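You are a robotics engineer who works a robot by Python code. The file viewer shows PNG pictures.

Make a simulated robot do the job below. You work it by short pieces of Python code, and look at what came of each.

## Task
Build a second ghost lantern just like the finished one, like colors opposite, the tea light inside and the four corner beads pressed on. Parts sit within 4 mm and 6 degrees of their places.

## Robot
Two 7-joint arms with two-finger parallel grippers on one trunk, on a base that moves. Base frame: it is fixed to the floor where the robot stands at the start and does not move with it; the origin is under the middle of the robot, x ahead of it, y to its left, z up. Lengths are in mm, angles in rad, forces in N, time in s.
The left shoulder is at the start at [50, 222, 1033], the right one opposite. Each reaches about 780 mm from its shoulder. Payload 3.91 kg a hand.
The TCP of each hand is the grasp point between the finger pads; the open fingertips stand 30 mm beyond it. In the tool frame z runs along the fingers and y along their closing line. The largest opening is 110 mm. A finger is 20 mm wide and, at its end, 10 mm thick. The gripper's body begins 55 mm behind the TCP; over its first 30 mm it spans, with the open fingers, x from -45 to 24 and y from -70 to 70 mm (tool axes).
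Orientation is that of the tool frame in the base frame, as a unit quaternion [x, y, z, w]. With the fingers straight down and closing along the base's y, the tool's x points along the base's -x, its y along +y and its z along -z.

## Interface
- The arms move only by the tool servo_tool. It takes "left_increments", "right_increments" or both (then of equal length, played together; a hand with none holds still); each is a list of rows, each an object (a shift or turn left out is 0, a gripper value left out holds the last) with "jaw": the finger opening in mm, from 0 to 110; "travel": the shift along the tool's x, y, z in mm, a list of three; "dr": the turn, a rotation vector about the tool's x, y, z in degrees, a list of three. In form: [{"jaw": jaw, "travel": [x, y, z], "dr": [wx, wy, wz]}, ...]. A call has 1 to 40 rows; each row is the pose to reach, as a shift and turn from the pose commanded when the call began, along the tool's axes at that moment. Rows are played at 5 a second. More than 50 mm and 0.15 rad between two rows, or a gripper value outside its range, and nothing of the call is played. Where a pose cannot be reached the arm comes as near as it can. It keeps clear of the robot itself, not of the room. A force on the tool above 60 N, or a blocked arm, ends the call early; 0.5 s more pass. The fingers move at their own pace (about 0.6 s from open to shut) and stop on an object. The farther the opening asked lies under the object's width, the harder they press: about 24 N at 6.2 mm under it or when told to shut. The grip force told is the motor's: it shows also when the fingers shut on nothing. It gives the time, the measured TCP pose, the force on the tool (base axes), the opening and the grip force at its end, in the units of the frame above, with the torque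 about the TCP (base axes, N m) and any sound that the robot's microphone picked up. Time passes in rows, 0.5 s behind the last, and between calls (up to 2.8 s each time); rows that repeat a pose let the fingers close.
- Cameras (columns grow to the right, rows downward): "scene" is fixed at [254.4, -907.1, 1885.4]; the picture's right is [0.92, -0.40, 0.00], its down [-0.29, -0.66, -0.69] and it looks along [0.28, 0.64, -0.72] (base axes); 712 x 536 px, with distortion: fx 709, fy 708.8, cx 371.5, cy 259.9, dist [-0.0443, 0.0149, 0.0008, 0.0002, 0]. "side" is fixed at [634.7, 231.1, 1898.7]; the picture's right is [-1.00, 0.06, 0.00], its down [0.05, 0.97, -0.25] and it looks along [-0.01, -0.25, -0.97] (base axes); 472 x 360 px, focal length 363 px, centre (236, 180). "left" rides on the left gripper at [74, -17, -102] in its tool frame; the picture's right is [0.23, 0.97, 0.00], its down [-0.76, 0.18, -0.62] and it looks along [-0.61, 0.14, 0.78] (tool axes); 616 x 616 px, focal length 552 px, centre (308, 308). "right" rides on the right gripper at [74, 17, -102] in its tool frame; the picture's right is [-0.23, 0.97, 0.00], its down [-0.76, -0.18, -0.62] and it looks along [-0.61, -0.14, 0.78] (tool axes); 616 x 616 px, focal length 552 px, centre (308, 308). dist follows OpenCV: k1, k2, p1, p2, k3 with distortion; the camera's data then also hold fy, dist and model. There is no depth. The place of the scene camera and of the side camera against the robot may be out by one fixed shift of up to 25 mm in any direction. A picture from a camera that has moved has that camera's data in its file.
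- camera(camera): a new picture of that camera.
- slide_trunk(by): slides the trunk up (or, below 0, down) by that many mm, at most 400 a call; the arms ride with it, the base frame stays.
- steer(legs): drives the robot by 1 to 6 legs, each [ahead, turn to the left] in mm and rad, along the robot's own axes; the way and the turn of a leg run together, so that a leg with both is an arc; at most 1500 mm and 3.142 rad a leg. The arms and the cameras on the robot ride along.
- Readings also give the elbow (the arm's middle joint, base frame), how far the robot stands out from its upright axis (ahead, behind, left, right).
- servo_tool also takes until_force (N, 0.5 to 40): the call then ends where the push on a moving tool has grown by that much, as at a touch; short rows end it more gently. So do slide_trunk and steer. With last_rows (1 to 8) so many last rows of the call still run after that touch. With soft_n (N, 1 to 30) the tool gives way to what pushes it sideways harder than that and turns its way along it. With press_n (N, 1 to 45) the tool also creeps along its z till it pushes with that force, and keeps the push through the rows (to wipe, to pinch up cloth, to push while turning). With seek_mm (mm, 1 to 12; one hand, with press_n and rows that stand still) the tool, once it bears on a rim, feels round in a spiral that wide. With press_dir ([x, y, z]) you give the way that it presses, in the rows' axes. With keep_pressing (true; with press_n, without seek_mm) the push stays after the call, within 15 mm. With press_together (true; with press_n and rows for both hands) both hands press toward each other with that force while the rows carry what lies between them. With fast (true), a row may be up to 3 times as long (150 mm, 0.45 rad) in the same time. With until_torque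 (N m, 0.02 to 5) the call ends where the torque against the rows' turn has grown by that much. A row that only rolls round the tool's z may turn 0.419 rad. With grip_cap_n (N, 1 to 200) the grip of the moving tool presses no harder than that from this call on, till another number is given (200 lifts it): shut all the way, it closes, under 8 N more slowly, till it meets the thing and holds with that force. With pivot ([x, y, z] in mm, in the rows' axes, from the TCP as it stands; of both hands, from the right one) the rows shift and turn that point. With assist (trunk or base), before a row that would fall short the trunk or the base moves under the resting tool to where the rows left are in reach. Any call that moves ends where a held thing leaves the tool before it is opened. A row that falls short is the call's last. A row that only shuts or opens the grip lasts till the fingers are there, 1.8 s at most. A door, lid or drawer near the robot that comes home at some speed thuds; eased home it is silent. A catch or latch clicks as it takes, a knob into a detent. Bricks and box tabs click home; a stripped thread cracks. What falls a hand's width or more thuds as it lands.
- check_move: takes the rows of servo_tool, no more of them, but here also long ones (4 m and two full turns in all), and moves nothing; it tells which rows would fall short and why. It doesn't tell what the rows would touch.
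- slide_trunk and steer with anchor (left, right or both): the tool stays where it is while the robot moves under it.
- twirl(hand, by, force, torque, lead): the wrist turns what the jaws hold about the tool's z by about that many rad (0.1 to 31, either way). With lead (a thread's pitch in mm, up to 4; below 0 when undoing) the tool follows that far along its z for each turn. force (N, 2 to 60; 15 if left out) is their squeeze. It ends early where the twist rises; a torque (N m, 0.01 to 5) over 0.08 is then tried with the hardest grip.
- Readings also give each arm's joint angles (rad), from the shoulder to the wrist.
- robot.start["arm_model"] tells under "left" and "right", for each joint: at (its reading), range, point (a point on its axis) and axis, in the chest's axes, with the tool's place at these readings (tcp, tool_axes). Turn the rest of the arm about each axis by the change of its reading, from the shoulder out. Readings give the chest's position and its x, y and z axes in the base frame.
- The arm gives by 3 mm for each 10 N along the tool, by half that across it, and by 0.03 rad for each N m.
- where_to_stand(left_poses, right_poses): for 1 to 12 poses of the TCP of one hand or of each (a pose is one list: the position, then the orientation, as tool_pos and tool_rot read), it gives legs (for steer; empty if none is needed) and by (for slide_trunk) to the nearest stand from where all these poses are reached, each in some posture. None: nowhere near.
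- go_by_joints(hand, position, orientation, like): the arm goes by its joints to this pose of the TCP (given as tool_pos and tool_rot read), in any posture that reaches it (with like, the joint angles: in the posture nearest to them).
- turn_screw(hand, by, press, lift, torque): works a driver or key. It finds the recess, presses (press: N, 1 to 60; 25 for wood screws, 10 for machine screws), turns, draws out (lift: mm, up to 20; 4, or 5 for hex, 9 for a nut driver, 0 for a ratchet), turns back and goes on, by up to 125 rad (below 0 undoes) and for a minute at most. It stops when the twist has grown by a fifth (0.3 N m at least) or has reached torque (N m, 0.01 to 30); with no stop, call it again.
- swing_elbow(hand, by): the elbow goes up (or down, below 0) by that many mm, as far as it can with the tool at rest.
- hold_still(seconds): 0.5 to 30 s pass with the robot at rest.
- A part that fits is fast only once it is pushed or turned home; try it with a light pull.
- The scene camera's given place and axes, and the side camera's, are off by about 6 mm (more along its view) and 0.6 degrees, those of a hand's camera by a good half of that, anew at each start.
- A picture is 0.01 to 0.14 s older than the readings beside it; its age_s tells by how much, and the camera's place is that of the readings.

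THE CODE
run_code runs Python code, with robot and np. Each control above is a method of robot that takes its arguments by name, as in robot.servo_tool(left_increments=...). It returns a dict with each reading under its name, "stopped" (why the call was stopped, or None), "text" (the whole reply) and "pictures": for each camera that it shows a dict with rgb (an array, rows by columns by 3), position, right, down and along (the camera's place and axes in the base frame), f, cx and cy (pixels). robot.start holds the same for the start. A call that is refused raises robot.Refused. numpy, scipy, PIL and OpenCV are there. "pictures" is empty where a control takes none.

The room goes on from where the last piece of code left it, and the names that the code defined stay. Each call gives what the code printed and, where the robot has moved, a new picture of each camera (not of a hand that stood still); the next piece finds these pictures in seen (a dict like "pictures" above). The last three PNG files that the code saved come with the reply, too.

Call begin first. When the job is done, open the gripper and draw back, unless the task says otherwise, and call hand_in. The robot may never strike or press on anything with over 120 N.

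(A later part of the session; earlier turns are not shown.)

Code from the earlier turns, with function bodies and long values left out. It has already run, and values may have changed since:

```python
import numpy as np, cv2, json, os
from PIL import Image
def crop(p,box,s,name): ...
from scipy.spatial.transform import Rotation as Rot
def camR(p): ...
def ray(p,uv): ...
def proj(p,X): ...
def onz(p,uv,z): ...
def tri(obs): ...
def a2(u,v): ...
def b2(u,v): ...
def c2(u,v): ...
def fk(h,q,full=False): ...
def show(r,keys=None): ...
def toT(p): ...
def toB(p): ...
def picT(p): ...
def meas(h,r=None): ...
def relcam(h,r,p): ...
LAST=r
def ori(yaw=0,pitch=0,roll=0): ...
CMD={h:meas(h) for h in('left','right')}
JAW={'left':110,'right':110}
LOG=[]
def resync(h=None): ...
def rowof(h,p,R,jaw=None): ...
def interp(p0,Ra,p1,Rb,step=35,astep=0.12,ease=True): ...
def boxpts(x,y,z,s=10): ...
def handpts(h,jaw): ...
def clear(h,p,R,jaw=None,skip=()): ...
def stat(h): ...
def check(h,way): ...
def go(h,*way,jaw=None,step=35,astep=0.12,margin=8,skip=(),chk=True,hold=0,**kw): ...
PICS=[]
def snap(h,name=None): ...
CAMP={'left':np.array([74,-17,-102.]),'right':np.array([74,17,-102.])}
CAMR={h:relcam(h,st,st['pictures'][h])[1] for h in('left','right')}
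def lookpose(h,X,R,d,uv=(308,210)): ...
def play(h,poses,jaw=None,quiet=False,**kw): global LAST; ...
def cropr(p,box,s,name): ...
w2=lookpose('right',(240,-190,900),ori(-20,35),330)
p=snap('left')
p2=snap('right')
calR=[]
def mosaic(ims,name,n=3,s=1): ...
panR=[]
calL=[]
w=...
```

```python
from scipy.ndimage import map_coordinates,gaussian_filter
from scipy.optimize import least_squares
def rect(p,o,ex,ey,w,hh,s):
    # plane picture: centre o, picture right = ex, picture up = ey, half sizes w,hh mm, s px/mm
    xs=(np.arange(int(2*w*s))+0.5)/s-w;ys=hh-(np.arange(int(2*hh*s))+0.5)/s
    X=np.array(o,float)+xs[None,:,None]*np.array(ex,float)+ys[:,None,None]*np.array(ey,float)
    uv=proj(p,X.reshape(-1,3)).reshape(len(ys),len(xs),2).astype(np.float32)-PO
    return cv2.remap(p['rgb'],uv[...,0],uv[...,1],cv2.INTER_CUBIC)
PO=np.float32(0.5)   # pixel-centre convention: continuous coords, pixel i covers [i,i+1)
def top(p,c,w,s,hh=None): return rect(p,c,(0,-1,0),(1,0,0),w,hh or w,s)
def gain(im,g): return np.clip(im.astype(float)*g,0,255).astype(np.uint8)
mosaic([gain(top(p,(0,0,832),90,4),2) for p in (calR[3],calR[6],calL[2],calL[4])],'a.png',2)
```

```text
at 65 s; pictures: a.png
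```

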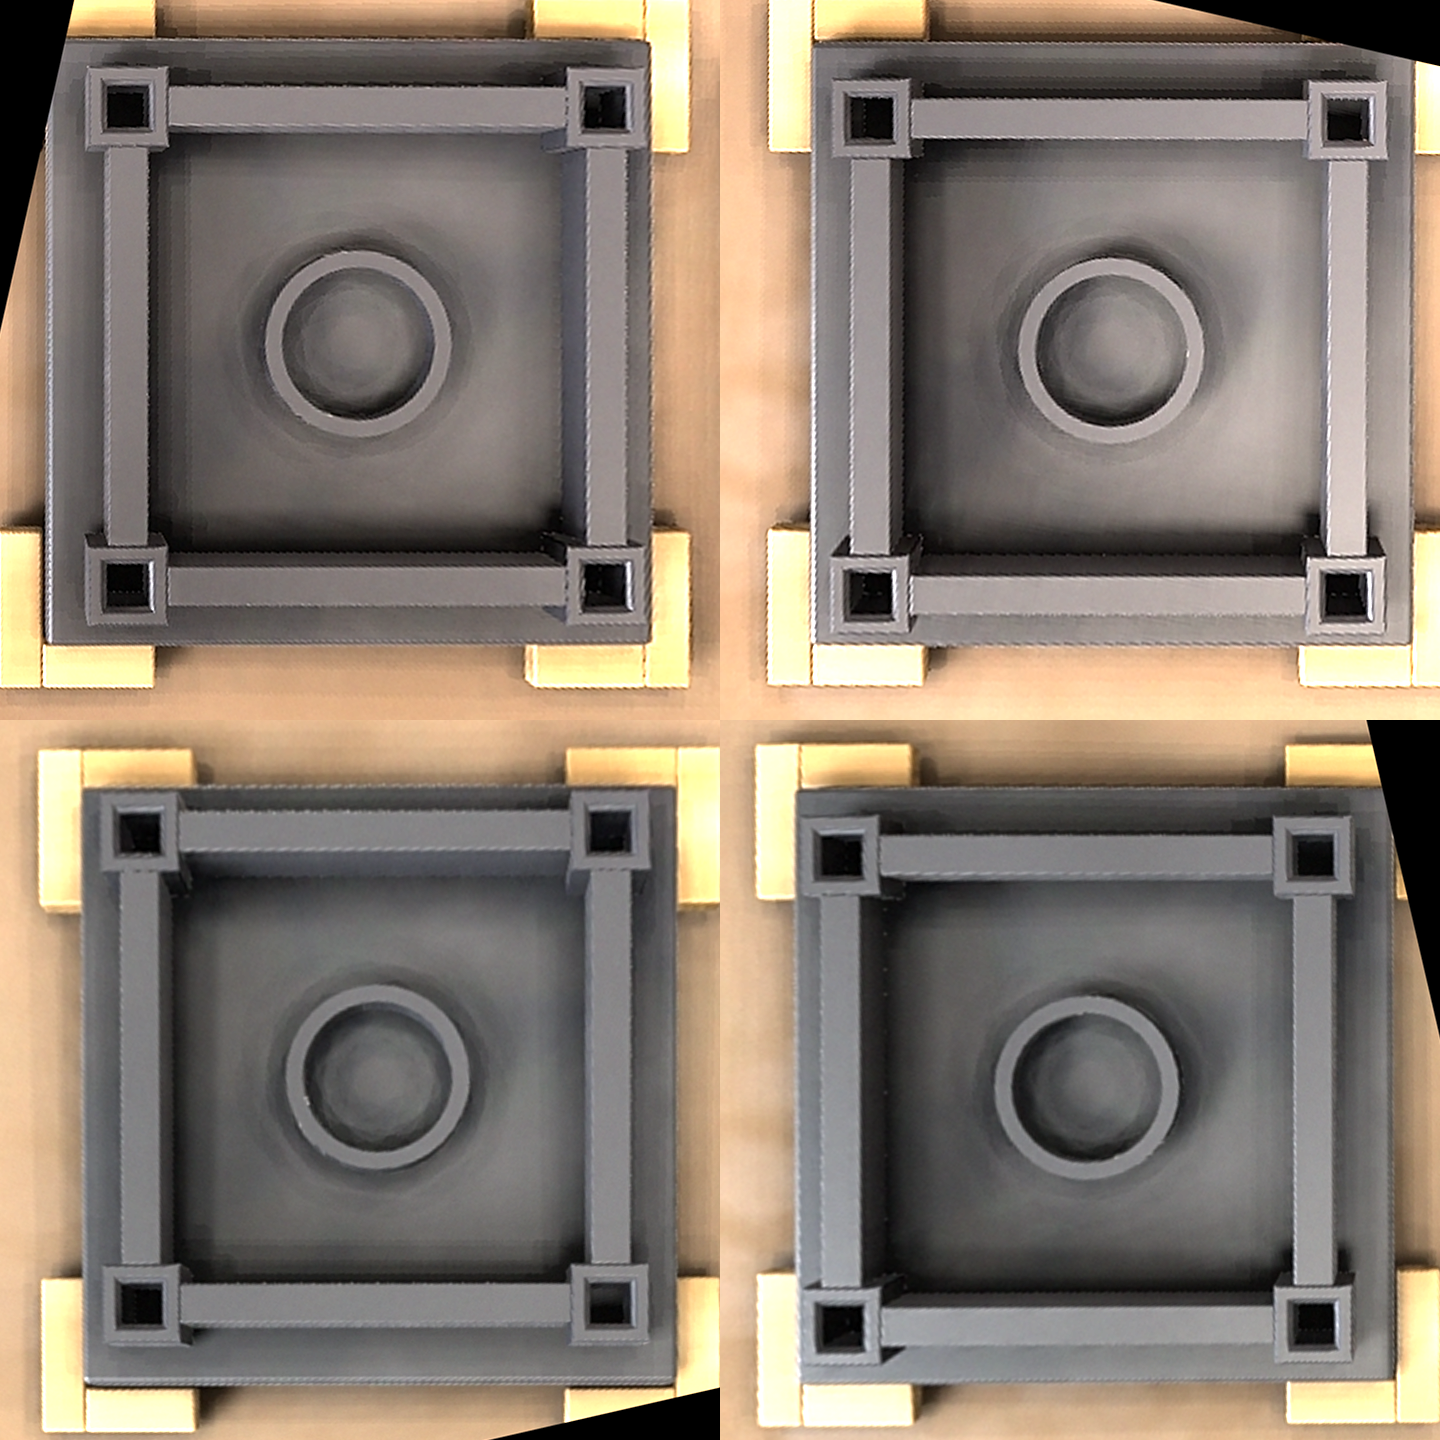

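```python
def setcam(p,pos,Rc):
    q=dict(p);q['position']=np.array(pos,float);q['right'],q['down'],q['along']=Rc;return q
def pj(pos,Rc,X,f=552.1):
    c=(X-pos)@Rc.T;return c[:,:2]/c[:,2:]*f+308
def seg(a,b,n,m=0.12):
    a=np.array(a,float);b=np.array(b,float);t=np.linspace(m,1-m,n)[:,None]
    return np.c_[a+(b-a)*t,np.tile((b-a)/np.linalg.norm(b-a),(n,1))]
def circ(c,r,n,a0=0,a1=2*np.pi):
    a=np.linspace(a0,a1,n,endpoint=False);z=0*a
    return np.c_[np.array(c,float)+r*np.c_[np.cos(a),np.sin(a),z],-np.sin(a),np.cos(a),z]
def rz(a):return Rot.from_euler('z',a,degrees=True).as_matrix()
def xf(E,R,t):return np.c_[E[:,:3]@R.T+t,E[:,3:]@R.T]
def gray(p,mode='lum',sig=0.6):
    k=('g',mode,sig)
    if k not in p:
        a=p['rgb'].astype(float)
        if mode=='lum':g=np.log(a.mean(2)+12)[...,None]
        else:g=np.log(a+20)
        p[k]=gaussian_filter(g,(sig,sig,0))
    return p[k]
def findedges(p,pos,Rc,E,rng,mode='lum',sign=None,thr=0.03,sig=0.6):
    G=gray(p,mode,sig);u=pj(pos,Rc,E[:,:3]);t=pj(pos,Rc,E[:,:3]+0.1*E[:,3:6])-u;t/=np.linalg.norm(t,axis=1)[:,None];n=np.c_[-t[:,1],t[:,0]]
    s=np.arange(-rng-0.5,rng+0.51,0.25)
    prof=0
    for k in(-1.5,-0.75,0,0.75,1.5):
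        Q=u[:,None]+s[None,:,None]*n[:,None]+k*t[:,None]-0.5
        prof=prof+np.stack([map_coordinates(G[...,c],[Q[...,1],Q[...,0]],order=3,prefilter=False,mode='nearest') for c in range(G.shape[2])],-1)/5
    d=(prof[:,4:]-prof[:,:-4]);ss=s[2:-2]
    d=np.linalg.norm(d,axis=2)/np.sqrt(G.shape[2]) if sign is None else (d.mean(2)*np.array(sign).reshape(-1,1))
    dw=d*np.exp(-0.5*(ss/(rng*1.2))**2);i=dw.argmax(1);ar=np.arange(len(i))
    for _ in range(3):
        ic=np.clip(i,1,len(ss)-2);i=np.where(d[ar,ic+1]>d[ar,ic],ic+1,np.where(d[ar,ic-1]>d[ar,ic],ic-1,i))
    ok=(i>0)&(i<len(ss)-1);i=np.clip(i,1,len(ss)-2)
    a,b,c=d[ar,i-1],d[ar,i],d[ar,i+1];off=ss[i]+0.25*np.clip(0.5*(a-c)/(a-2*b+c-1e-12),-1,1)
    ok&=(b>thr)&(u>3).all(1)&(u<613).all(1)
    return u+off[:,None]*n,n,ok
BG=dict(h=59.5,b=10.,sw=5.,zs=0.,ri=19.5,ro=23.5,zr=-10.)
def basemodel(g):
    Es=[];h,b,sw,zs=g['h'],g['b'],g['sw'],g['zs']
    one=np.vstack([seg((h+b,h-b,0),(h+b,h+b,0),8),seg((h+b,h+b,0),(h-b,h+b,0),8),
        seg((h+sw,-h+b,zs),(h+sw,h-b,zs),24,0.08),seg((h-sw,h-b,zs),(h-sw,-h+b,zs),24,0.08)])
    for k in range(4):Es.append(xf(one,rz(90*k),0))
    Es.append(circ((0,0,g['zr']),g['ro'],40));c=circ((0,0,g['zr']),g['ri'],40);c[:,3:]*=-1;Es.append(c)
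    return np.vstack(Es)
def draw(p,E,box=None,s=3,pts=None,g=1.,rot=False):
    box=box or(0,0,616,440)
    im=np.array(Image.fromarray(gain(p['rgb'],g)).crop(box).resize((int((box[2]-box[0])*s),int((box[3]-box[1])*s)),Image.BICUBIC))
    if E is not None:
        for u in proj(p,E[:,:3]):cv2.circle(im,(int(((u[0]-box[0])*s-.5)*16),int(((u[1]-box[1])*s-.5)*16)),20,(0,255,0),-1,cv2.LINE_AA,4)
    if pts is not None:
        for u in pts:cv2.circle(im,(int(((u[0]-box[0])*s-.5)*16),int(((u[1]-box[1])*s-.5)*16)),16,(255,0,0),-1,cv2.LINE_AA,4)
    return im[::-1,::-1] if rot else im
def pert(pos,Rc,x,c):
    dR=Rot.from_rotvec(x[3:6]).as_matrix();return c+dR@(pos-c)+x[:3],Rc@dR.T
def pnp(p,E,pos,Rc,rngs=(5,3,2,1.5),mode='lum',sign=None,prior=(5,0.02),c=None):
    c=E[:,:3].mean(0) if c is None else c;x=np.zeros(6)
    for rng in rngs:
        q,n,ok=findedges(p,*pert(pos,Rc,x,c),E,rng,mode,sign)
        def f(x):
            return np.r_[((pj(*pert(pos,Rc,x,c),E[ok,:3])-q[ok])*n[ok]).sum(1),x[:3]/prior[0]*.3,x[3:]/prior[1]*.3]
        s=least_squares(f,x,loss='cauchy',f_scale=max(0.3,rng/5),x_scale=[1,1,1,.005,.005,.005]);x=s.x
    return pert(pos,Rc,x,c),(q,n,ok),np.median(np.abs(s.fun)),x
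def holecentres(p):
    out=[]
    im=top(p,(0,0,832),90,4).mean(2);im=gaussian_filter(im,10)
    for su,sv in((1,1),(1,-1),(-1,-1),(-1,1)):
        r0=int((90-60*su)*4);c0=int((90-60*sv)*4);W=im[r0-44:r0+44,c0-44:c0+44]
        i,j=np.unravel_index(W.argmin(),W.shape);out.append((90-(r0-44+i+.5)/4,90-(c0-44+j+.5)/4))
    return np.array(out)
CAL=calR+calL
E=xf(basemodel(BG),np.eye(3),np.array([0,0,832.]))
for p in CAL:
    hc=holecentres(p).mean(0)
    pos=p['position']-np.r_[hc,0]
    p['pnp'],p['edges'],res,x=pnp(p,E,pos,camR(p),sign=-1 if False else None)
    print(p['h'],hc,res,p['edges'][2].mean(),x[:3],np.degrees(x[3:]))
mosaic([draw(setcam(p,*p['pnp']),E,(100,0,500,380),2,p['edges'][0][p['edges'][2]],2) for p in (CAL[0],CAL[3],CAL[8],CAL[12])],'a.png',2)
```

```text
right [-5.94 -2.25] 0.18406589476922747 0.9047619047619048 [-0.86 -0.2  -0.25] [0.33 0.07 0.16]
right [-4.88 -0.38] 0.17504173676466378 0.8303571428571429 [-1.31  0.42  0.28] [ 0.17 -0.4   0.16]
right [0.   1.69] 0.24978362760490672 0.9583333333333334 [-0.78  0.41 -0.92] [ 0.24 -0.99  0.2 ]
right [ 3.19 -1.19] 0.278395767028651 0.8541666666666666 [-0.37  0.11 -1.86] [-0.35  0.26  0.07]
right [2.38 0.94] 0.18579872355495217 0.7559523809523809 [-0.23  1.35  0.24] [-0.25 -0.04  0.24]
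right [ 2.88 -2.75] 0.2988029477907348 0.9315476190476191 [-0.68  0.24 -3.5 ] [-3.07  0.18  0.1 ]
right [ 0.5  -7.06] 0.3115910238060107 0.9672619047619048 [-0.2   0.33  0.17] [-1.26 -0.26  0.21]
left [ 0.69 -4.81] 0.15537447770277524 0.8958333333333334 [-1.73  0.96  2.16] [ 0.43  0.68 -0.05]
left [-0.38 -2.56] 0.13328448109067004 0.8095238095238095 [-1.61  0.01  1.04] [0.28 0.43 0.03]
left [ 2.31 -3.69] 0.1845480461058631 0.8154761904761905 [-1.92 -0.07  3.3 ] [ 0.15  0.66 -0.05]
left [1.62 0.38] 0.2569449939216259 0.9910714285714286 [-1.21 -0.5   3.43] [-0.86  0.27 -0.12]
left [-2.88  0.69] 0.31017659499800304 0.8928571428571429 [-0.12 -1.21  4.13] [-1.12 -0.43 -0.27]
left [-2.06 -0.5 ] 0.3093128518912118 0.875 [ 0.12 -2.46  3.24] [-1.25  0.66 -0.17]
left [-4.44 -0.88] 0.2029062849580906 0.875 [ 0.76 -0.15  2.96] [-1.45 -0.66 -0.14]
left [-7.12 -1.5 ] 0.2629699167980867 0.9166666666666666 [0.48 0.95 2.85] [-1.37 -0.63  0.06]
at 65 s; pictures: a.png
```

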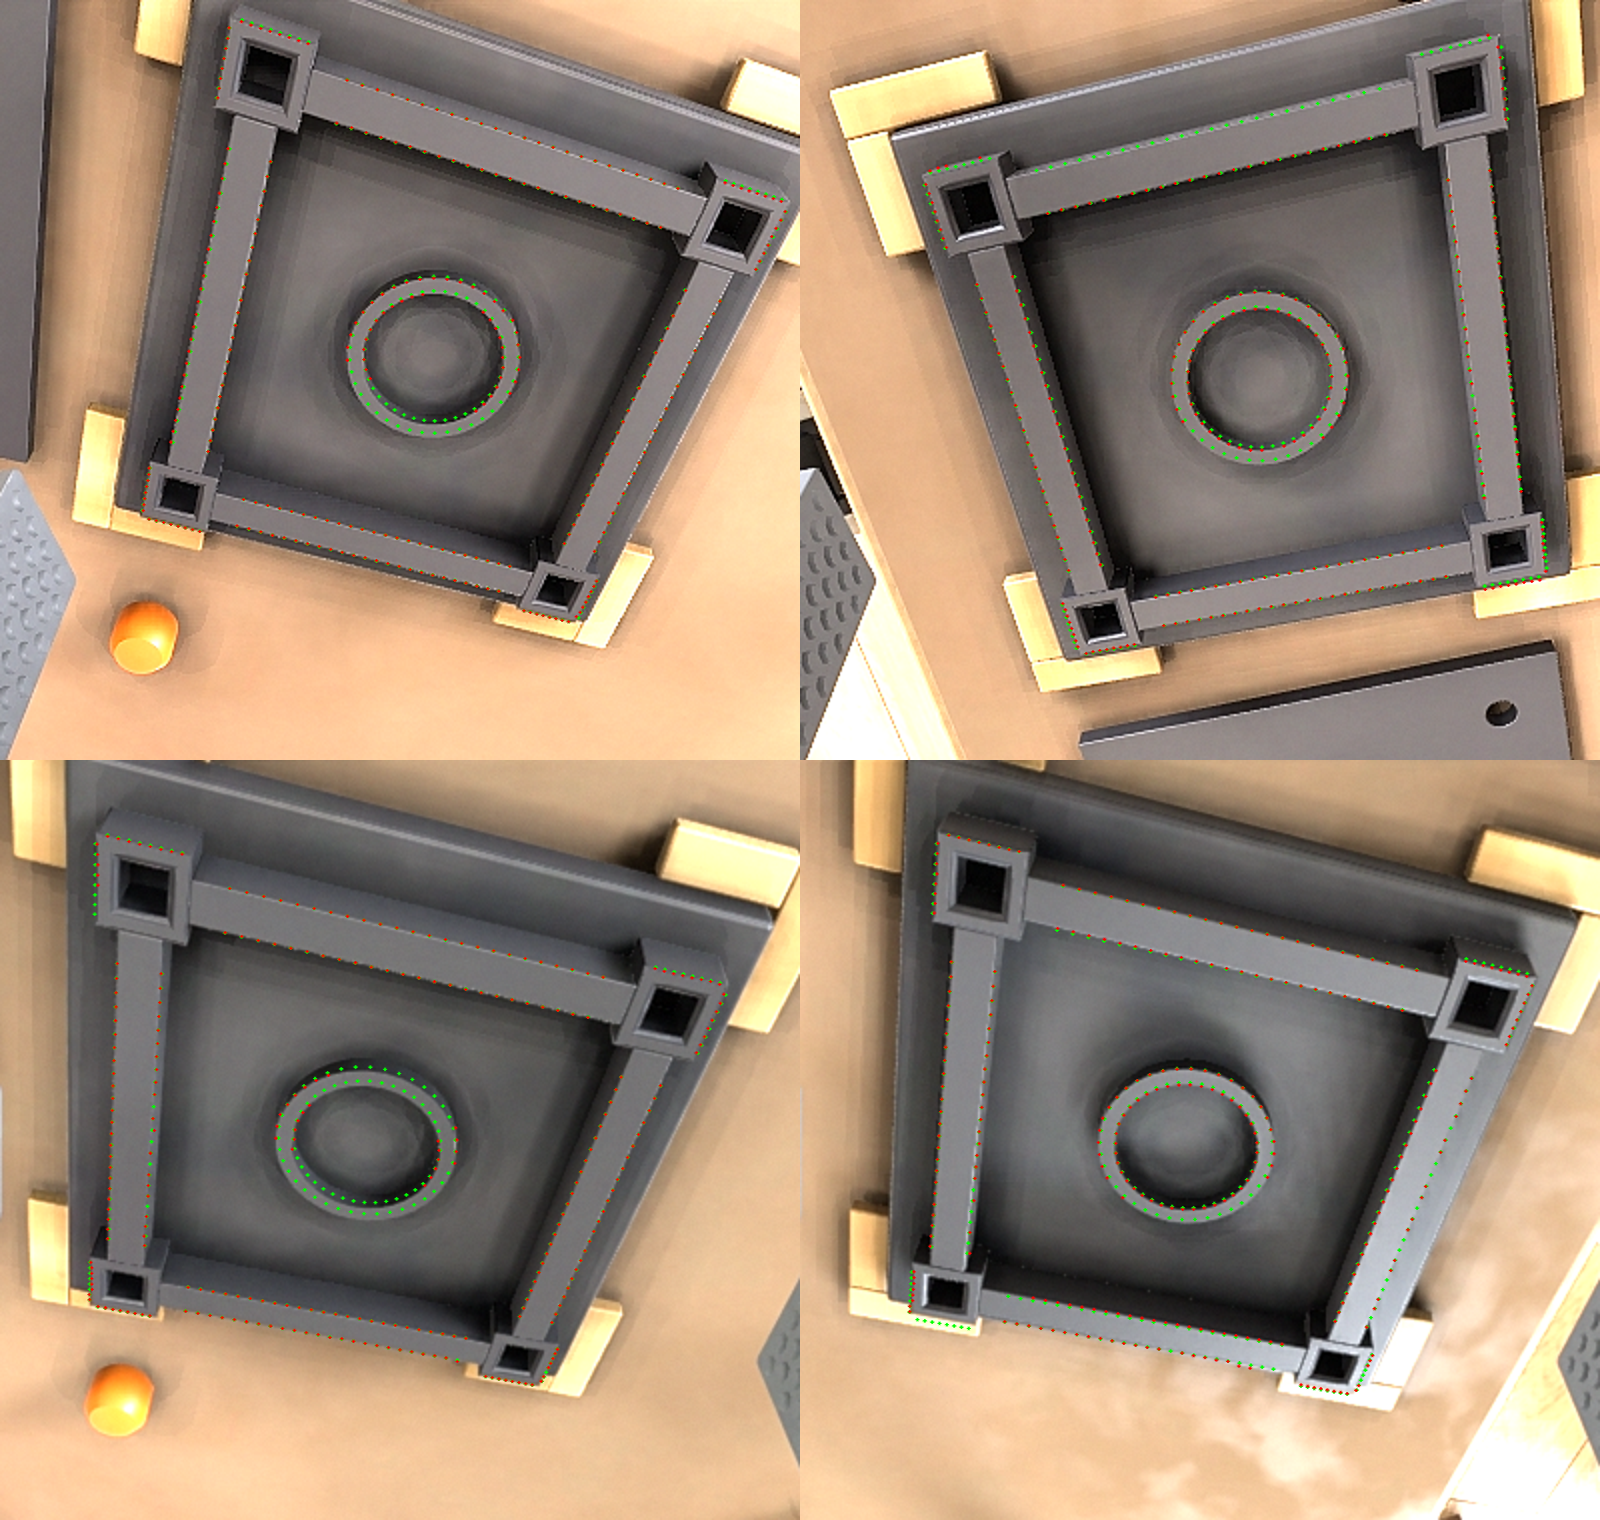

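```python
GN=['h','b','sw','zs','ri','ro','zr','hh','zh','jo','zj','jx','jy','ja','bx','by','bz','ba']
G0=dict(h=59.5,b=10.,sw=5.,zs=0.,ri=19.5,ro=23.5,zr=-14.,hh=5.2,zh=-1.5,jo=86.,zj=-16.,jx=0,jy=0,ja=0,bx=0,by=0,bz=832.,ba=0.1)
GS=dict(h=3,b=1,sw=1,zs=.5,ri=2,ro=2,zr=5,hh=1,zh=1,jo=5,zj=5,jx=1,jy=1,ja=.5,bx=10,by=10,bz=10,ba=2)
def basemodel(g,jig=True):
    Es=[];h,b,sw,zs,hh,zh,jo,zj=[g[k] for k in('h','b','sw','zs','hh','zh','jo','zj')]
    one=np.vstack([seg((h+b,h-b,0),(h+b,h+b,0),6),seg((h+b,h+b,0),(h-b,h+b,0),6),
        seg((h+sw,-h+b,zs),(h+sw,h-b,zs),16,0.08),seg((h-sw,h-b,zs),(h-sw,-h+b,zs),16,0.08)]+
        [xf(seg((hh,hh,zh),(hh,-hh,zh),4,0.25),rz(90*k),np.array([h,h,0])) for k in range(4)])
    for k in range(4):Es.append(xf(one,rz(90*k),0))
    Es.append(circ((0,0,g['zr']),g['ro'],32));c=circ((0,0,g['zr']),g['ri'],32);c[:,3:]*=-1;Es.append(c)
    if jig:
        one=np.vstack([seg((jo,jo-36,zj),(jo,jo,zj),10),seg((jo,jo,zj),(jo-36,jo,zj),10)])
        for k in range(4):Es.append(xf(one,rz(90*k+g['ja']),np.array([g['jx'],g['jy'],0])))
    return xf(np.vstack(Es),rz(g['ba']),np.array([g['bx'],g['by'],g['bz']]))
HE={h:np.zeros(6) for h in CMD}
def camfrom(h,pos,R,he=None):
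    he=HE[h] if he is None else he
    return pos+R@(CAMP[h]+he[:3]),CAMR[h]@Rot.from_rotvec(he[3:]).as_matrix().T@R.T
def tpert(pos,R,x):return pos+x[:3],Rot.from_rotvec(x[3:]).as_matrix()@R
# rigid offset of my commanded pose against the readings
def cmdoff(h,log):
    L=[(c,meas(h,r)) for hh,c,r in log if hh==h]
    dr=np.mean([Rot.from_matrix(m[1]@c[1].T).as_rotvec() for c,m in L],0);dp=np.mean([m[0]-c[0] for c,m in L],0)
    return dp,dr,np.std([m[0]-c[0] for c,m in L],0),len(L)
for h in CMD:print(h,cmdoff(h,LOG)[0],np.degrees(cmdoff(h,LOG)[1]),cmdoff(h,LOG)[2:])
OFF={h:np.r_[cmdoff(h,LOG)[0],cmdoff(h,LOG)[1]] for h in CMD}
nG=len(GN);nP=len(CAL)
def unpack(x):
    g={k:G0[k]+x[i] for i,k in enumerate(GN)}
    he={'left':x[nG:nG+6],'right':x[nG+6:nG+12]};pp=x[nG+12:].reshape(nP,6)
    cams=[camfrom(p['h'],*tpert(*p['cmd'],OFF[p['h']]+pp[i]),he[p['h']]) for i,p in enumerate(CAL)]
    return g,he,pp,cams
def bundle(x,obs,fs):
    def f(x):
        g,he,pp,cams=unpack(x);E=basemodel(g);r=[]
        for c,(q,n,ok) in zip(cams,obs):
            e=((pj(*c,E[ok,:3])-q[ok])*n[ok]).sum(1)/fs
            r.append(np.sign(e)*np.sqrt(np.log1p(e*e))*0.5)
        r.append([x[i]/GS[k] for i,k in enumerate(GN)])
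        for h in he:r+=[he[h][:3]/3.5,he[h][3:]/0.008]
        r+=[pp[:,:3].ravel()/0.4,pp[:,3:].ravel()/0.002]
        return np.concatenate(r)
    sc_=np.r_[np.ones(nG),np.tile([1,1,1,.003,.003,.003],2+nP)]
    return least_squares(f,x,x_scale=sc_,max_nfev=15)
x=np.zeros(nG+12+6*nP)
E=basemodel(G0);obs=[]
for p in CAL:
    c,e,res,_=pnp(p,E,*p['pnp'],rngs=(4,3,2),prior=(3,0.01));obs.append(e)
s=bundle(x,obs,4.);x=s.x
for rng,fs in((3,1.),(2,.5),(1.5,.35)):
    g,he,pp,cams=unpack(x);E=basemodel(g)
    obs=[findedges(p,*c,E,rng) for p,c in zip(CAL,cams)]
    s=bundle(x,obs,fs);x=s.x
g,he,pp,cams=unpack(x);E=basemodel(g)
sd_=np.sqrt(np.diag(np.linalg.inv(s.jac.T@s.jac)))
print({k:(round(v,2),round(sd_[i],2)) for i,(k,v) in enumerate(g.items())})
for h in he:print(h,he[h][:3],np.degrees(he[h][3:]))
print(sd_[nG:nG+3],np.degrees(sd_[nG+3:nG+6]))
for p,c,o,q in zip(CAL,cams,obs,pp):
    e=((pj(*c,E[o[2],:3])-o[0][o[2]])*o[1][o[2]]).sum(1)
    print(p['h'],q[:3],np.degrees(q[3:]),round(np.median(abs(e)),2),o[2].mean().round(2),'meas',p['tool'][0]-p['cmd'][0]-OFF[p['h']][:3])
mosaic([draw(setcam(CAL[i],*cams[i]),E,(100,0,500,380),2,obs[i][0][obs[i][2]],2) for i in (0,3,8,12)],'a.png',2)
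```

```text
left [ 0.18 -0.19 -0.01] [0.07 0.06 0.  ] (array([0.95, 1.12, 0.81]), 11)
right [-1.46  0.71  0.13] [-0.02 -0.06  0.19] (array([1.02, 0.98, 0.89]), 14)
{'h': (np.float64(59.13), np.float64(0.37)), 'b': (np.float64(9.49), np.float64(0.06)), 'sw': (np.float64(4.93), np.float64(0.03)), 'zs': (np.float64(-0.07), np.float64(0.07)), 'ri': (np.float64(19.32), np.float64(0.12)), 'ro': (np.float64(23.68), np.float64(0.15)), 'zr': (np.float64(-7.83), np.float64(0.1)), 'hh': (np.float64(5.1), np.float64(0.04)), 'zh': (np.float64(-0.73), np.float64(0.08)), 'jo': (np.float64(85.81), np.float64(0.55)), 'zj': (np.float64(-13.65), np.float64(0.2)), 'jx': (np.float64(-2.55), np.float64(0.05)), 'jy': (np.float64(2.81), np.float64(0.06)), 'ja': (np.float64(0.09), np.float64(0.03)), 'bx': (np.float64(-0.78), np.float64(0.15)), 'by': (np.float64(-2.92), np.float64(0.14)), 'bz': (np.float64(827.91), np.float64(0.85)), 'ba': (np.float64(0.06), np.float64(0.2))}
left [ 1.08 -0.55  2.7 ] [-0.22  0.62 -0.05]
right [-1.89 -4.16  7.56] [-0.05 -0.54 -0.12]
[0.91 0.55 1.63] [0.06 0.06 0.21]
right [0.33 0.51 0.12] [ 0.05 -0.02 -0.02] 0.16 0.88 meas [0.61 1.52 1.22]
right [-0.53 -0.44 -0.49] [ 0.03  0.1  -0.13] 0.16 0.86 meas [-1.33 -2.14 -0.36]
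right [ 0.27 -1.08  0.03] [-0.2  -0.05 -0.21] 0.13 0.77 meas [ 0.94 -1.33  0.79]
right [-0.59 -0.24 -0.08] [-0.05  0.21  0.15] 0.13 0.77 meas [-2.04 -0.86  0.08]
right [ 0.74  0.59 -0.32] [ 0.1  -0.11  0.18] 0.2 0.84 meas [ 1.73  0.44 -1.24]
right [ 0.23 -0.09 -0.05] [ 0.02 -0.05  0.12] 0.16 0.77 meas [0.1  0.58 1.18]
right [ 0.29 -0.32  0.36] [-0.11  0.01 -0.06] 0.21 0.89 meas [ 0.2  -0.48 -0.42]
left [ 0.34 -0.71  0.44] [-0.19 -0.07 -0.08] 0.16 0.84 meas [ 0.84 -1.4   0.47]
left [0.01 0.08 0.64] [ 0.01 -0.08 -0.01] 0.15 0.88 meas [0.31 1.59 1.33]
left [-1.19  0.57 -0.22] [ 0.07  0.2  -0.08] 0.17 0.79 meas [-0.93  1.03  0.44]
left [-0.47 -0.05  0.19] [0.02 0.09 0.03] 0.17 0.81 meas [0.04 1.01 0.58]
left [-0.55  0.09 -0.39] [0.06 0.11 0.01] 0.22 0.85 meas [-0.31 -0.19 -1.54]
left [ 0.7   1.06 -0.6 ] [-0.03 -0.21 -0.03] 0.21 0.79 meas [ 1.37  0.61 -0.22]
left [ 0.4  -0.12  0.67] [-0.08  0.08  0.06] 0.23 0.89 meas [0.42 0.73 0.66]
left [ 0.02  0.16 -0.32] [ 0.01 -0.05  0.03] 0.22 0.89 meas [-0.06  0.36 -0.32]
at 65 s; pictures: a.png
```

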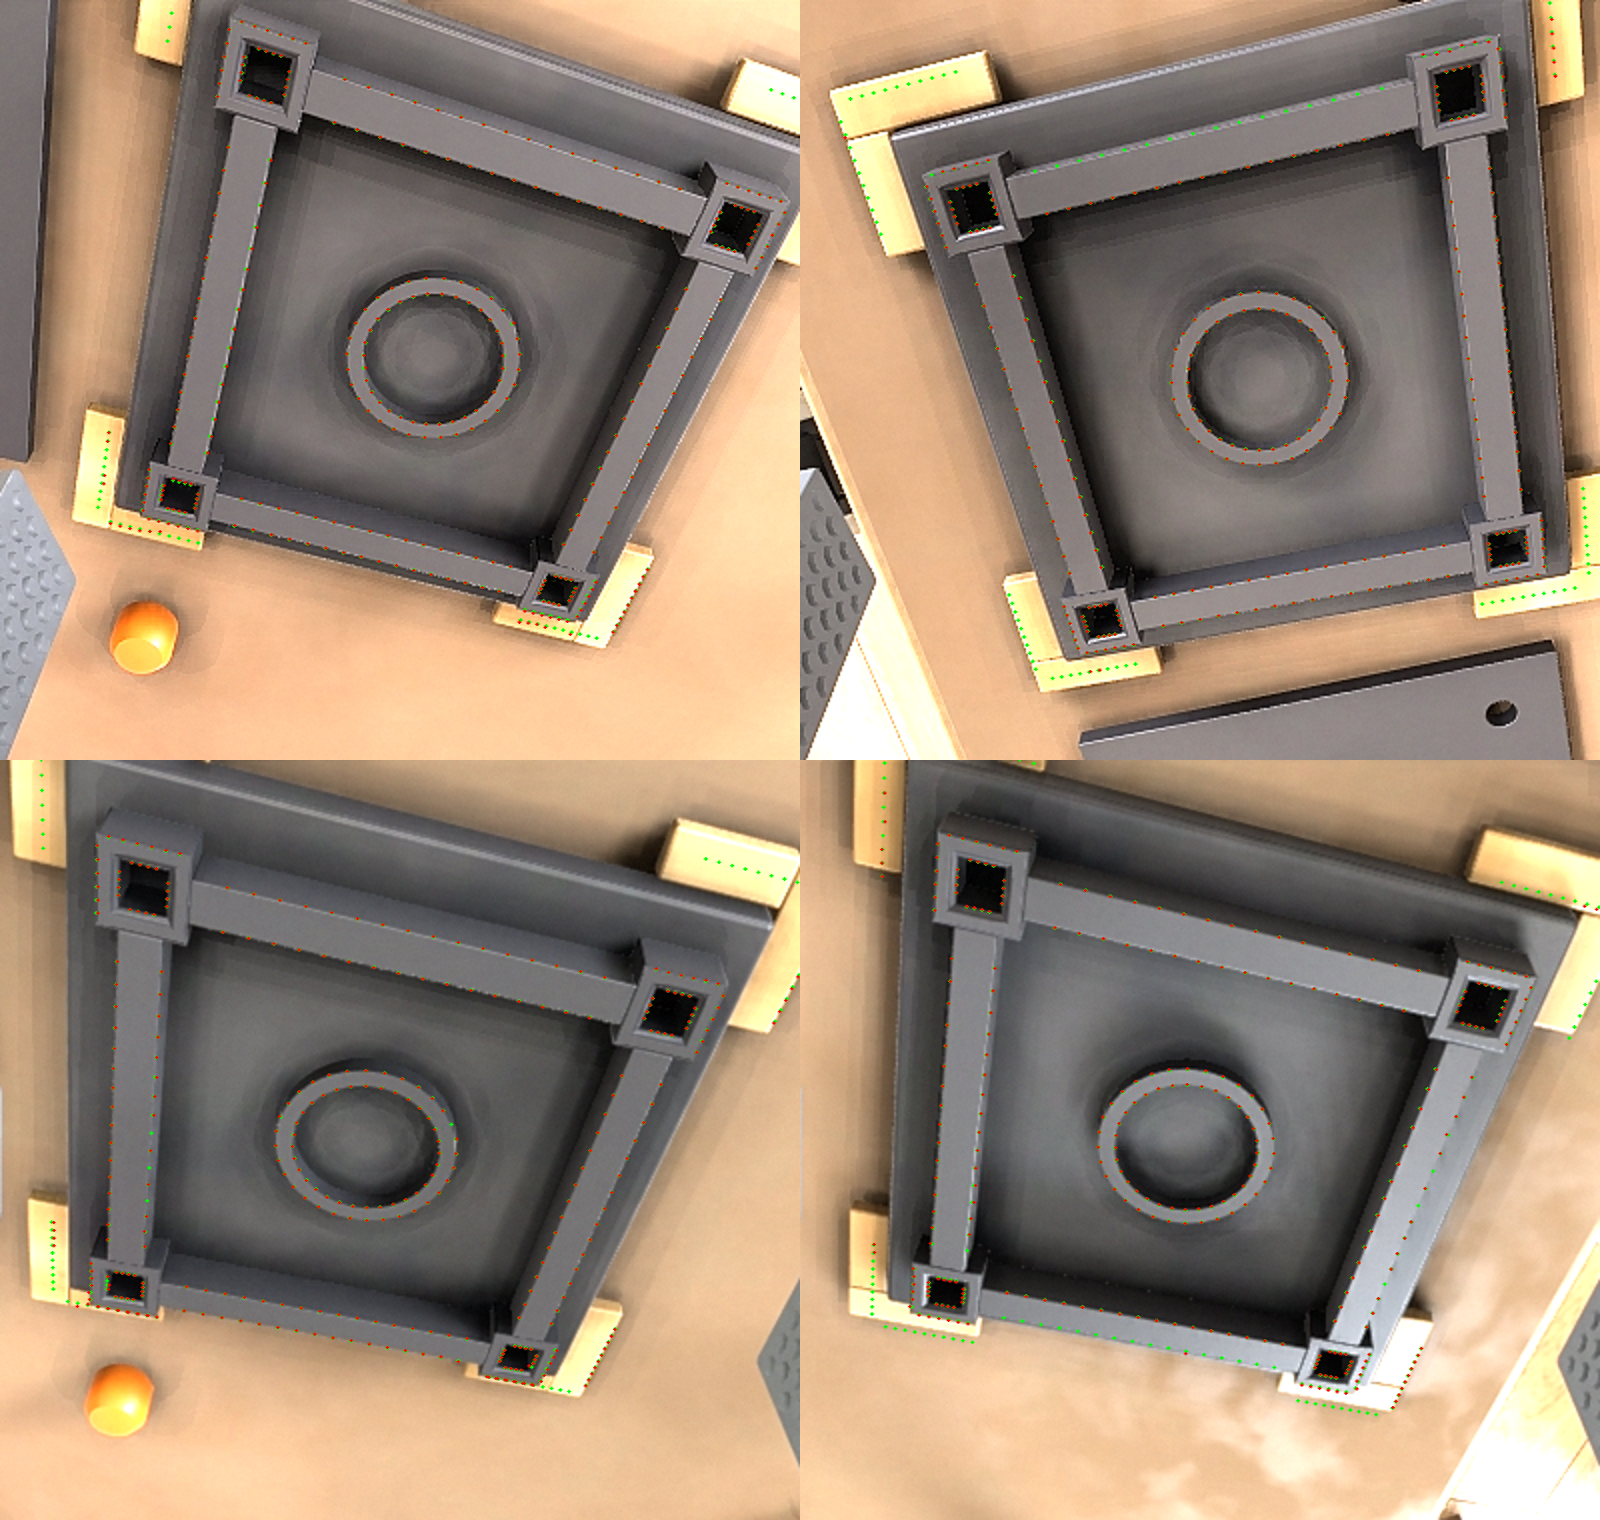

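```python
for h in('left','right'):
    Ps=[p for p in PICS if p['h']==h]
    rel=np.array([(p['position']-p['tool'][0])@p['tool'][1] for p in Ps]);rr=np.degrees([Rot.from_matrix(CAMR[h].T@camR(p)@p['tool'][1]).as_rotvec() for p in Ps])
    print(h,len(Ps),rel.mean(0),rel.std(0),rr.mean(0),rr.std(0))
    a=np.array([p['tool'][0]-p['cmd'][0] for p in Ps]);b=np.array([p['position']-p['tool'][1]@CAMP[h]-p['cmd'][0] for p in Ps])
    print(' var meas',a.var(0),'var cam',b.var(0),'cov',((a-a.mean(0))*(b-b.mean(0))).mean(0))
    a=np.degrees([Rot.from_matrix(p['tool'][1]@p['cmd'][1].T).as_rotvec() for p in Ps]);print(' rot std',a.std(0))
FING={'left':[],'right':[]}
for h,yaws in(('left',(90,45,0)),('right',(-90,-45,0))):
    for yaw,pit,d in zip(yaws,(-10,-10,0),(430,230,400)):
        w=lookpose(h,(0,0,830),ori(yaw,pit),d,(300,195))
        go(h,w,hold=1);stat(h);CAL.append(snap(h))
    go(h,((-90,150 if h=='left' else -150,1080),ori(0,0)))
    for j in(110,80,50,20,0):
        play(h,[CMD[h]]*3,jaw=j);FING[h].append(snap(h));print(LAST[h+'_width'])
    go(h,((-60,300 if h=='left' else -300,1080),ori(0,0)),jaw=110)
mosaic([p['rgb'][:480] for p in FING['left'][1:]+FING['right'][1:]],'a.png',4,0.7)
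```

```text
left 10 [  74.53  -16.52 -101.85] [1.11 1.19 0.99] [ 0.04 -0.03  0.03] [0.06 0.07 0.04]
 var meas [0.94 1.04 0.69] var cam [0.67 1.14 1.65] cov [0.42 0.63 0.72]
 rot std [0.09 0.14 0.08]
right 12 [  73.46   17.72 -101.83] [0.63 1.06 0.83] [-0.07  0.05 -0.03] [0.1  0.07 0.08]
 var meas [1.08 1.07 0.89] var cam [0.45 0.78 0.92] cov [0.37 0.66 0.61]
 rot std [0.15 0.15 0.18]
left t 68.0 pos [  19.93  -67.53 1124.1 ] err [-1.1  -0.82 -3.21] rerr deg [0.03 0.09 0.01] F [ 0.02  1.21 -0.4 ] w 110.2 g 0.1 q [ 1.8   0.01 -1.43  1.25 -1.35  1.61 -0.29] elb [ -82.  229. 1251.]
left t 70.0 pos [ -5.22 -11.62 937.7 ] err [-0.49 -2.17  1.37] rerr deg [-0.1  -0.02 -0.21] F [-0.05  0.63  0.7 ] w 110.2 g 0.1 q [ 1.45  0.2  -1.61  1.5  -1.53  1.42 -1.07] elb [ -77.  285. 1147.]
left t 72.0 pos [-106.21  -19.44 1083.9 ] err [-2.22 -1.06 -0.57] rerr deg [-0.   -0.   -0.05] F [-0.48 -0.64 -0.1 ] w 110.2 g 0.0 q [ 1.74  0.14 -1.42  1.86 -1.36  1.69 -1.4 ] elb [ -79.  266. 1235.]
110.2
80.1
50.0
19.9
0.0
right t 83.2 pos [  30.65   63.69 1127.  ] err [-2.28  0.06  0.06] rerr deg [ 0.22 -0.11 -0.15] F [ 1.13 -0.6  -0.3 ] w 110.1 g 0.0 q [ 2.11  0.13 -1.89  1.36 -0.92  1.32 -0.47] elb [-114. -220. 1330.]
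right t 85.3 pos [  0.8   12.77 934.6 ] err [-0.14 -0.02 -1.53] rerr deg [-0.08  0.11  0.15] F [-0.04 -0.67  0.  ] w 110.1 g 0.0 q [ 1.75  0.26 -2.    1.57 -1.21  1.12 -1.19] elb [ -82. -258. 1223.]
right t 87.4 pos [-101.19   31.21 1085.8 ] err [-0.1   1.77  1.17] rerr deg [0.11 0.02 0.2 ] F [ 0.2  0.3 -0.2] w 110.1 g 0.0 q [ 2.08  0.24 -1.74  1.93 -1.11  1.38 -1.55] elb [-115. -254. 1323.]
110.1
79.9
49.8
20.0
0.2
at 96 s; pictures: scene, right, left, side, a.png
```

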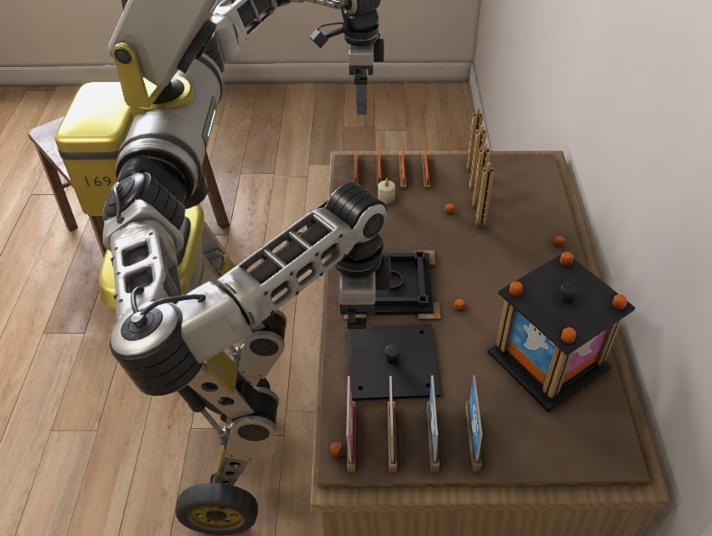

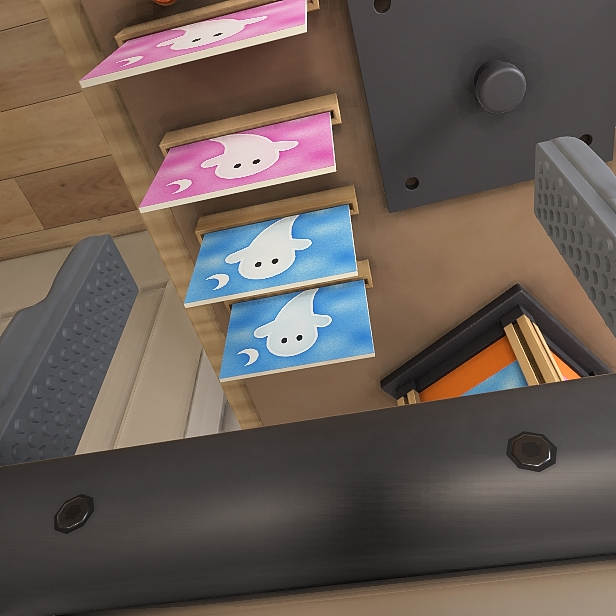

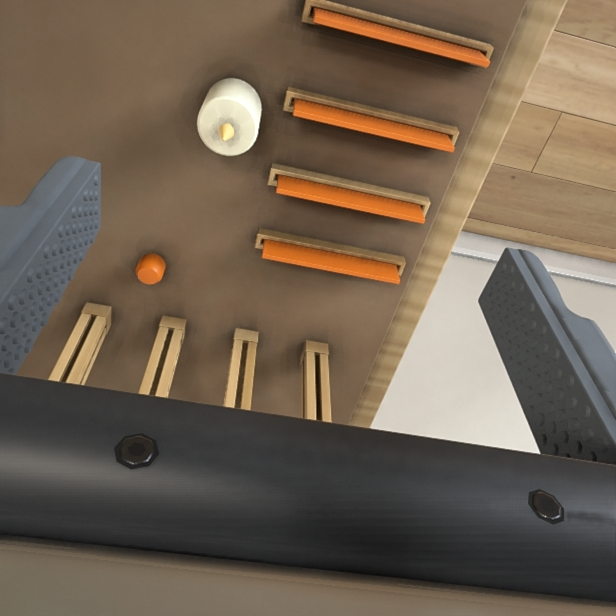

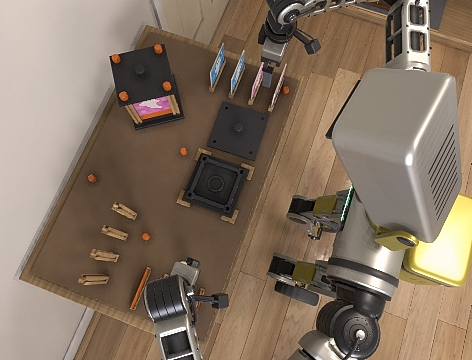

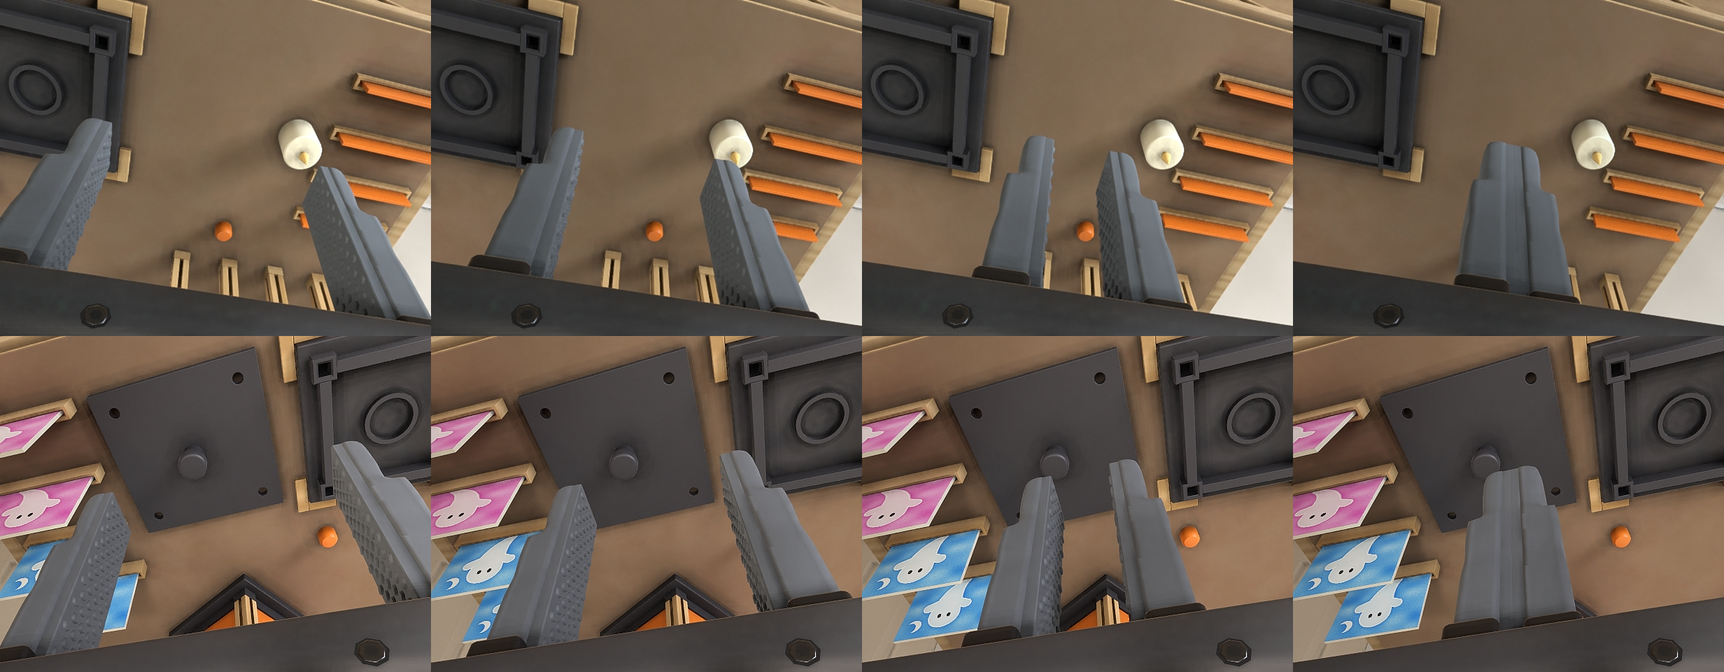

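```python
def bestpose(p):
    h=p['h'];pc,Rc=tpert(*p['cmd'],p.get('off',OFF[h]))
    pm,Rm=p['tool'];Rk=camR(p).T@CAMR[h];pk=p['position']-Rm@CAMP[h]
    pos=0.24*pc+0.38*pm+0.38*pk
    dr=0.38*Rot.from_matrix(Rm@Rc.T).as_rotvec()+0.38*Rot.from_matrix(Rk@Rc.T).as_rotvec()
    return pos,Rot.from_rotvec(dr).as_matrix()@Rc
OFF={h:np.r_[cmdoff(h,LOG)[0],cmdoff(h,LOG)[1]] for h in CMD};print(OFF)
for p in PICS:p['off']=OFF[p['h']].copy();p['best']=bestpose(p)
xold=x.copy();gold,heold,_,_=unpack(xold)
CAL=CAL+[PICS[1]]
nP=len(CAL)
def unpack(x):
    g={k:G0[k]+x[i] for i,k in enumerate(GN)}
    he={'left':x[nG:nG+6],'right':x[nG+6:nG+12]};pp=x[nG+12:].reshape(nP,6)
    cams=[camfrom(p['h'],*tpert(*p['best'],pp[i]),he[p['h']]) for i,p in enumerate(CAL)]
    return g,he,pp,cams
G0.update({k:float(v) for k,v in gold.items()});G0.update(jo=90.,jx=0,jy=0,ja=0,zj=-15.)
x=np.r_[np.zeros(nG),heold['left'],heold['right'],np.zeros(6*nP)]
g,he,pp,cams=unpack(x)
Eb=basemodel(g,False);E=basemodel(g);obs=[]
for p,c in zip(CAL,cams):
    c,e,res,xx=pnp(p,Eb,*c,rngs=(4,3,2),prior=(2,0.005));p['pnp']=c
    obs.append(findedges(p,*c,E,2))
    o=findedges(p,*c,E[len(Eb):],6,thr=0.05)
    for k in range(3):obs[-1][k][len(Eb):]=o[k]
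s=bundle(x,obs,2.);x=s.x
for rng,fs in((3,1.),(2,.5),(1.5,.35)):
    g,he,pp,cams=unpack(x);E=basemodel(g)
    obs=[findedges(p,*c,E,rng) for p,c in zip(CAL,cams)]
    s=bundle(x,obs,fs);x=s.x
def report():
    global g,he,pp,cams,E
    g,he,pp,cams=unpack(x);E=basemodel(g)
    sd_=np.sqrt(np.diag(np.linalg.inv(s.jac.T@s.jac)))
    print(' '.join('%s=%.2f(%.2f)'%(k,v,sd_[i]) for i,(k,v) in enumerate(g.items())))
    for h in he:print(h,he[h][:3],np.degrees(he[h][3:]))
    print(sd_[nG:nG+3],np.degrees(sd_[nG+3:nG+6]))
    for p,c,o,q in zip(CAL,cams,obs,pp):
        e=((pj(*c,E[o[2],:3])-o[0][o[2]])*o[1][o[2]]).sum(1)
        print(p['h'],q[:3],np.degrees(q[3:]),round(np.median(abs(e)),2),o[2].mean().round(2))
report()
mosaic([draw(setcam(CAL[i],*cams[i]),E,(100,0,500,380),2,obs[i][0][obs[i][2]],2) for i in (0,3,8,12)],'a.png',2)
ims=[]
for h in('left','right'):
    p=FING[h][0];c=camfrom(h,np.zeros(3),np.eye(3),he[h])
    Ef=np.vstack([seg((a,sy*55,b),(cc,sy*55,d),8,0) for sy in(-1,1) for a,b,cc,d in((10,30,-10,30),(10,30,10,-30),(-10,30,-10,-30))])
    for box in((0,120,200,380),(416,120,616,380)):ims.append(draw(setcam(p,*c),Ef,box,3.5))
mosaic(ims[:2],'b.png',2);mosaic(ims[2:],'c.png',2)
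```

```text
{'left': array([-0.25, -0.54, -0.31, -0.  ,  0.  ,  0.  ]), 'right': array([-1.04,  0.86, -0.07,  0.  , -0.  ,  0.  ])}
Traceback (most recent call last):
  File "code15", line 10, in <module>
    xold=x.copy();gold,heold,_,_=unpack(xold)
                                 ~~~~~~^^^^^^
  File "code13", line 32, in unpack
    cams=[camfrom(p['h'],*tpert(*p['cmd'],OFF[p['h']]+pp[i]),he[p['h']]) for i,p in enumerate(CAL)]
                                                      ~~^^^
IndexError: index 15 is out of bounds for axis 0 with size 15
at 96 s; pictures: none, as the robot has not moved
```

```python
gold,heold=dict(g),dict(he)
CAL=CAL+[PICS[1]]
nP=len(CAL)
def unpack(x):
    g={k:G0[k]+x[i] for i,k in enumerate(GN)}
    he={'left':x[nG:nG+6],'right':x[nG+6:nG+12]};pp=x[nG+12:].reshape(nP,6)
    cams=[camfrom(p['h'],*tpert(*p['best'],pp[i]),he[p['h']]) for i,p in enumerate(CAL)]
    return g,he,pp,cams
G0.update({k:float(v) for k,v in gold.items()});G0.update(jo=90.,jx=0,jy=0,ja=0,zj=-15.)
x=np.r_[np.zeros(nG),heold['left'],heold['right'],np.zeros(6*nP)]
g,he,pp,cams=unpack(x)
Eb=basemodel(g,False);E=basemodel(g);obs=[]
for p,c in zip(CAL,cams):
    c,e,res,xx=pnp(p,Eb,*c,rngs=(4,3,2),prior=(2,0.005));p['pnp']=c
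    obs.append(findedges(p,*c,E,2))
    o=findedges(p,*c,E[len(Eb):],6,thr=0.05)
    for k in range(3):obs[-1][k][len(Eb):]=o[k]
s=bundle(x,obs,2.);x=s.x
for rng,fs in((3,1.),(2,.5),(1.5,.35)):
    g,he,pp,cams=unpack(x);E=basemodel(g)
    obs=[findedges(p,*c,E,rng) for p,c in zip(CAL,cams)]
    s=bundle(x,obs,fs);x=s.x
def report():
    global g,he,pp,cams,E
    g,he,pp,cams=unpack(x);E=basemodel(g)
    sd_=np.sqrt(np.diag(np.linalg.inv(s.jac.T@s.jac)))
    print(' '.join('%s=%.2f(%.2f)'%(k,v,sd_[i]) for i,(k,v) in enumerate(g.items())))
    for h in he:print(h,he[h][:3],np.degrees(he[h][3:]))
    print(sd_[nG:nG+3],np.degrees(sd_[nG+3:nG+6]))
    for p,c,o,q in zip(CAL,cams,obs,pp):
        e=((pj(*c,E[o[2],:3])-o[0][o[2]])*o[1][o[2]]).sum(1)
        print(p['h'],q[:3],np.degrees(q[3:]),round(np.median(abs(e)),2),o[2].mean().round(2))
report()
mosaic([draw(setcam(CAL[i],*cams[i]),E,(100,0,500,380),2,obs[i][0][obs[i][2]],2) for i in (0,3,8,12)],'a.png',2)
ims=[]
for h in('left','right'):
    p=FING[h][0];c=camfrom(h,np.zeros(3),np.eye(3),he[h])
    Ef=np.vstack([seg((a,sy*55,b),(cc,sy*55,d),8,0) for sy in(-1,1) for a,b,cc,d in((10,30,-10,30),(10,30,10,-30),(-10,30,-10,-30))])
    for box in((0,120,200,380),(416,120,616,380)):ims.append(draw(setcam(p,*c),Ef,box,3.5))
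mosaic(ims[:2],'b.png',2);mosaic(ims[2:],'c.png',2)
```

```text
h=60.02(0.11) b=9.62(0.03) sw=5.01(0.01) zs=-0.13(0.07) ri=19.62(0.04) ro=24.03(0.05) zr=-8.00(0.08) hh=5.18(0.02) zh=-0.80(0.07) jo=92.82(0.16) zj=-20.55(0.10) jx=-0.09(0.03) jy=0.01(0.02) ja=-0.00(0.01) bx=-0.76(0.13) by=-3.26(0.12) bz=827.53(0.71) ba=0.05(0.15)
left [ 3.04 -1.12 -1.01] [-0.19  0.66 -0.03]
right [-0.38 -3.69  3.59] [-0.03 -0.36 -0.17]
[0.35 0.37 0.84] [0.05 0.04 0.15]
right [ 0.06  0.17 -0.23] [ 0.01 -0.   -0.  ] 0.12 0.95
right [-0.39  0.27 -0.16] [ 0.06  0.02 -0.02] 0.16 0.95
right [ 0.07 -0.96 -0.07] [-0.13 -0.04 -0.02] 0.1 0.9
right [-0.31 -0.07 -0.33] [0.01 0.04 0.04] 0.11 0.91
right [0.04 0.38 0.35] [-0.03  0.04  0.04] 0.17 0.91
right [ 0.   -0.39 -0.25] [-0.06 -0.05  0.01] 0.13 0.87
right [0.06 0.26 0.62] [0.   0.02 0.01] 0.17 0.96
left [ 0.66 -0.02  0.14] [-0.03 -0.09 -0.01] 0.14 0.96
left [ 0.74 -0.4  -0.08] [-0.05 -0.07 -0.03] 0.18 0.93
left [-0.25  0.43 -0.17] [ 0.05 -0.   -0.03] 0.11 0.91
left [-0.02 -0.07  0.  ] [-0.   -0.04  0.01] 0.14 0.88
left [0.23 0.14 0.25] [ 0.03 -0.04 -0.04] 0.16 0.93
left [0.45 0.42 0.17] [ 0.02 -0.04 -0.01] 0.15 0.93
left [ 0.24 -0.01  0.27] [-0.03  0.03 -0.01] 0.18 0.89
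left [ 0.16 -0.39 -0.18] [-0.1  -0.07  0.04] 0.18 0.97
left [ 0.1   0.09 -0.15] [ 0.04 -0.05 -0.06] 0.16 0.98
left [-0.54 -0.3   0.77] [-0.01  0.08 -0.03] 0.18 0.79
left [-0.65  0.06 -0.64] [-0.05  0.18  0.13] 0.17 0.98
right [-0.24  0.16 -0.31] [0.06 0.09 0.02] 0.11 0.94
right [ 0.51 -0.34 -0.61] [ 0.03  0.   -0.01] 0.12 0.78
right [-0.49  0.38  0.64] [0.03 0.01 0.01] 0.1 1.0
right [-0.43  0.19 -0.03] [ 0.05  0.02 -0.05] 0.12 0.87
at 96 s; pictures: a.png, b.png, c.png
```

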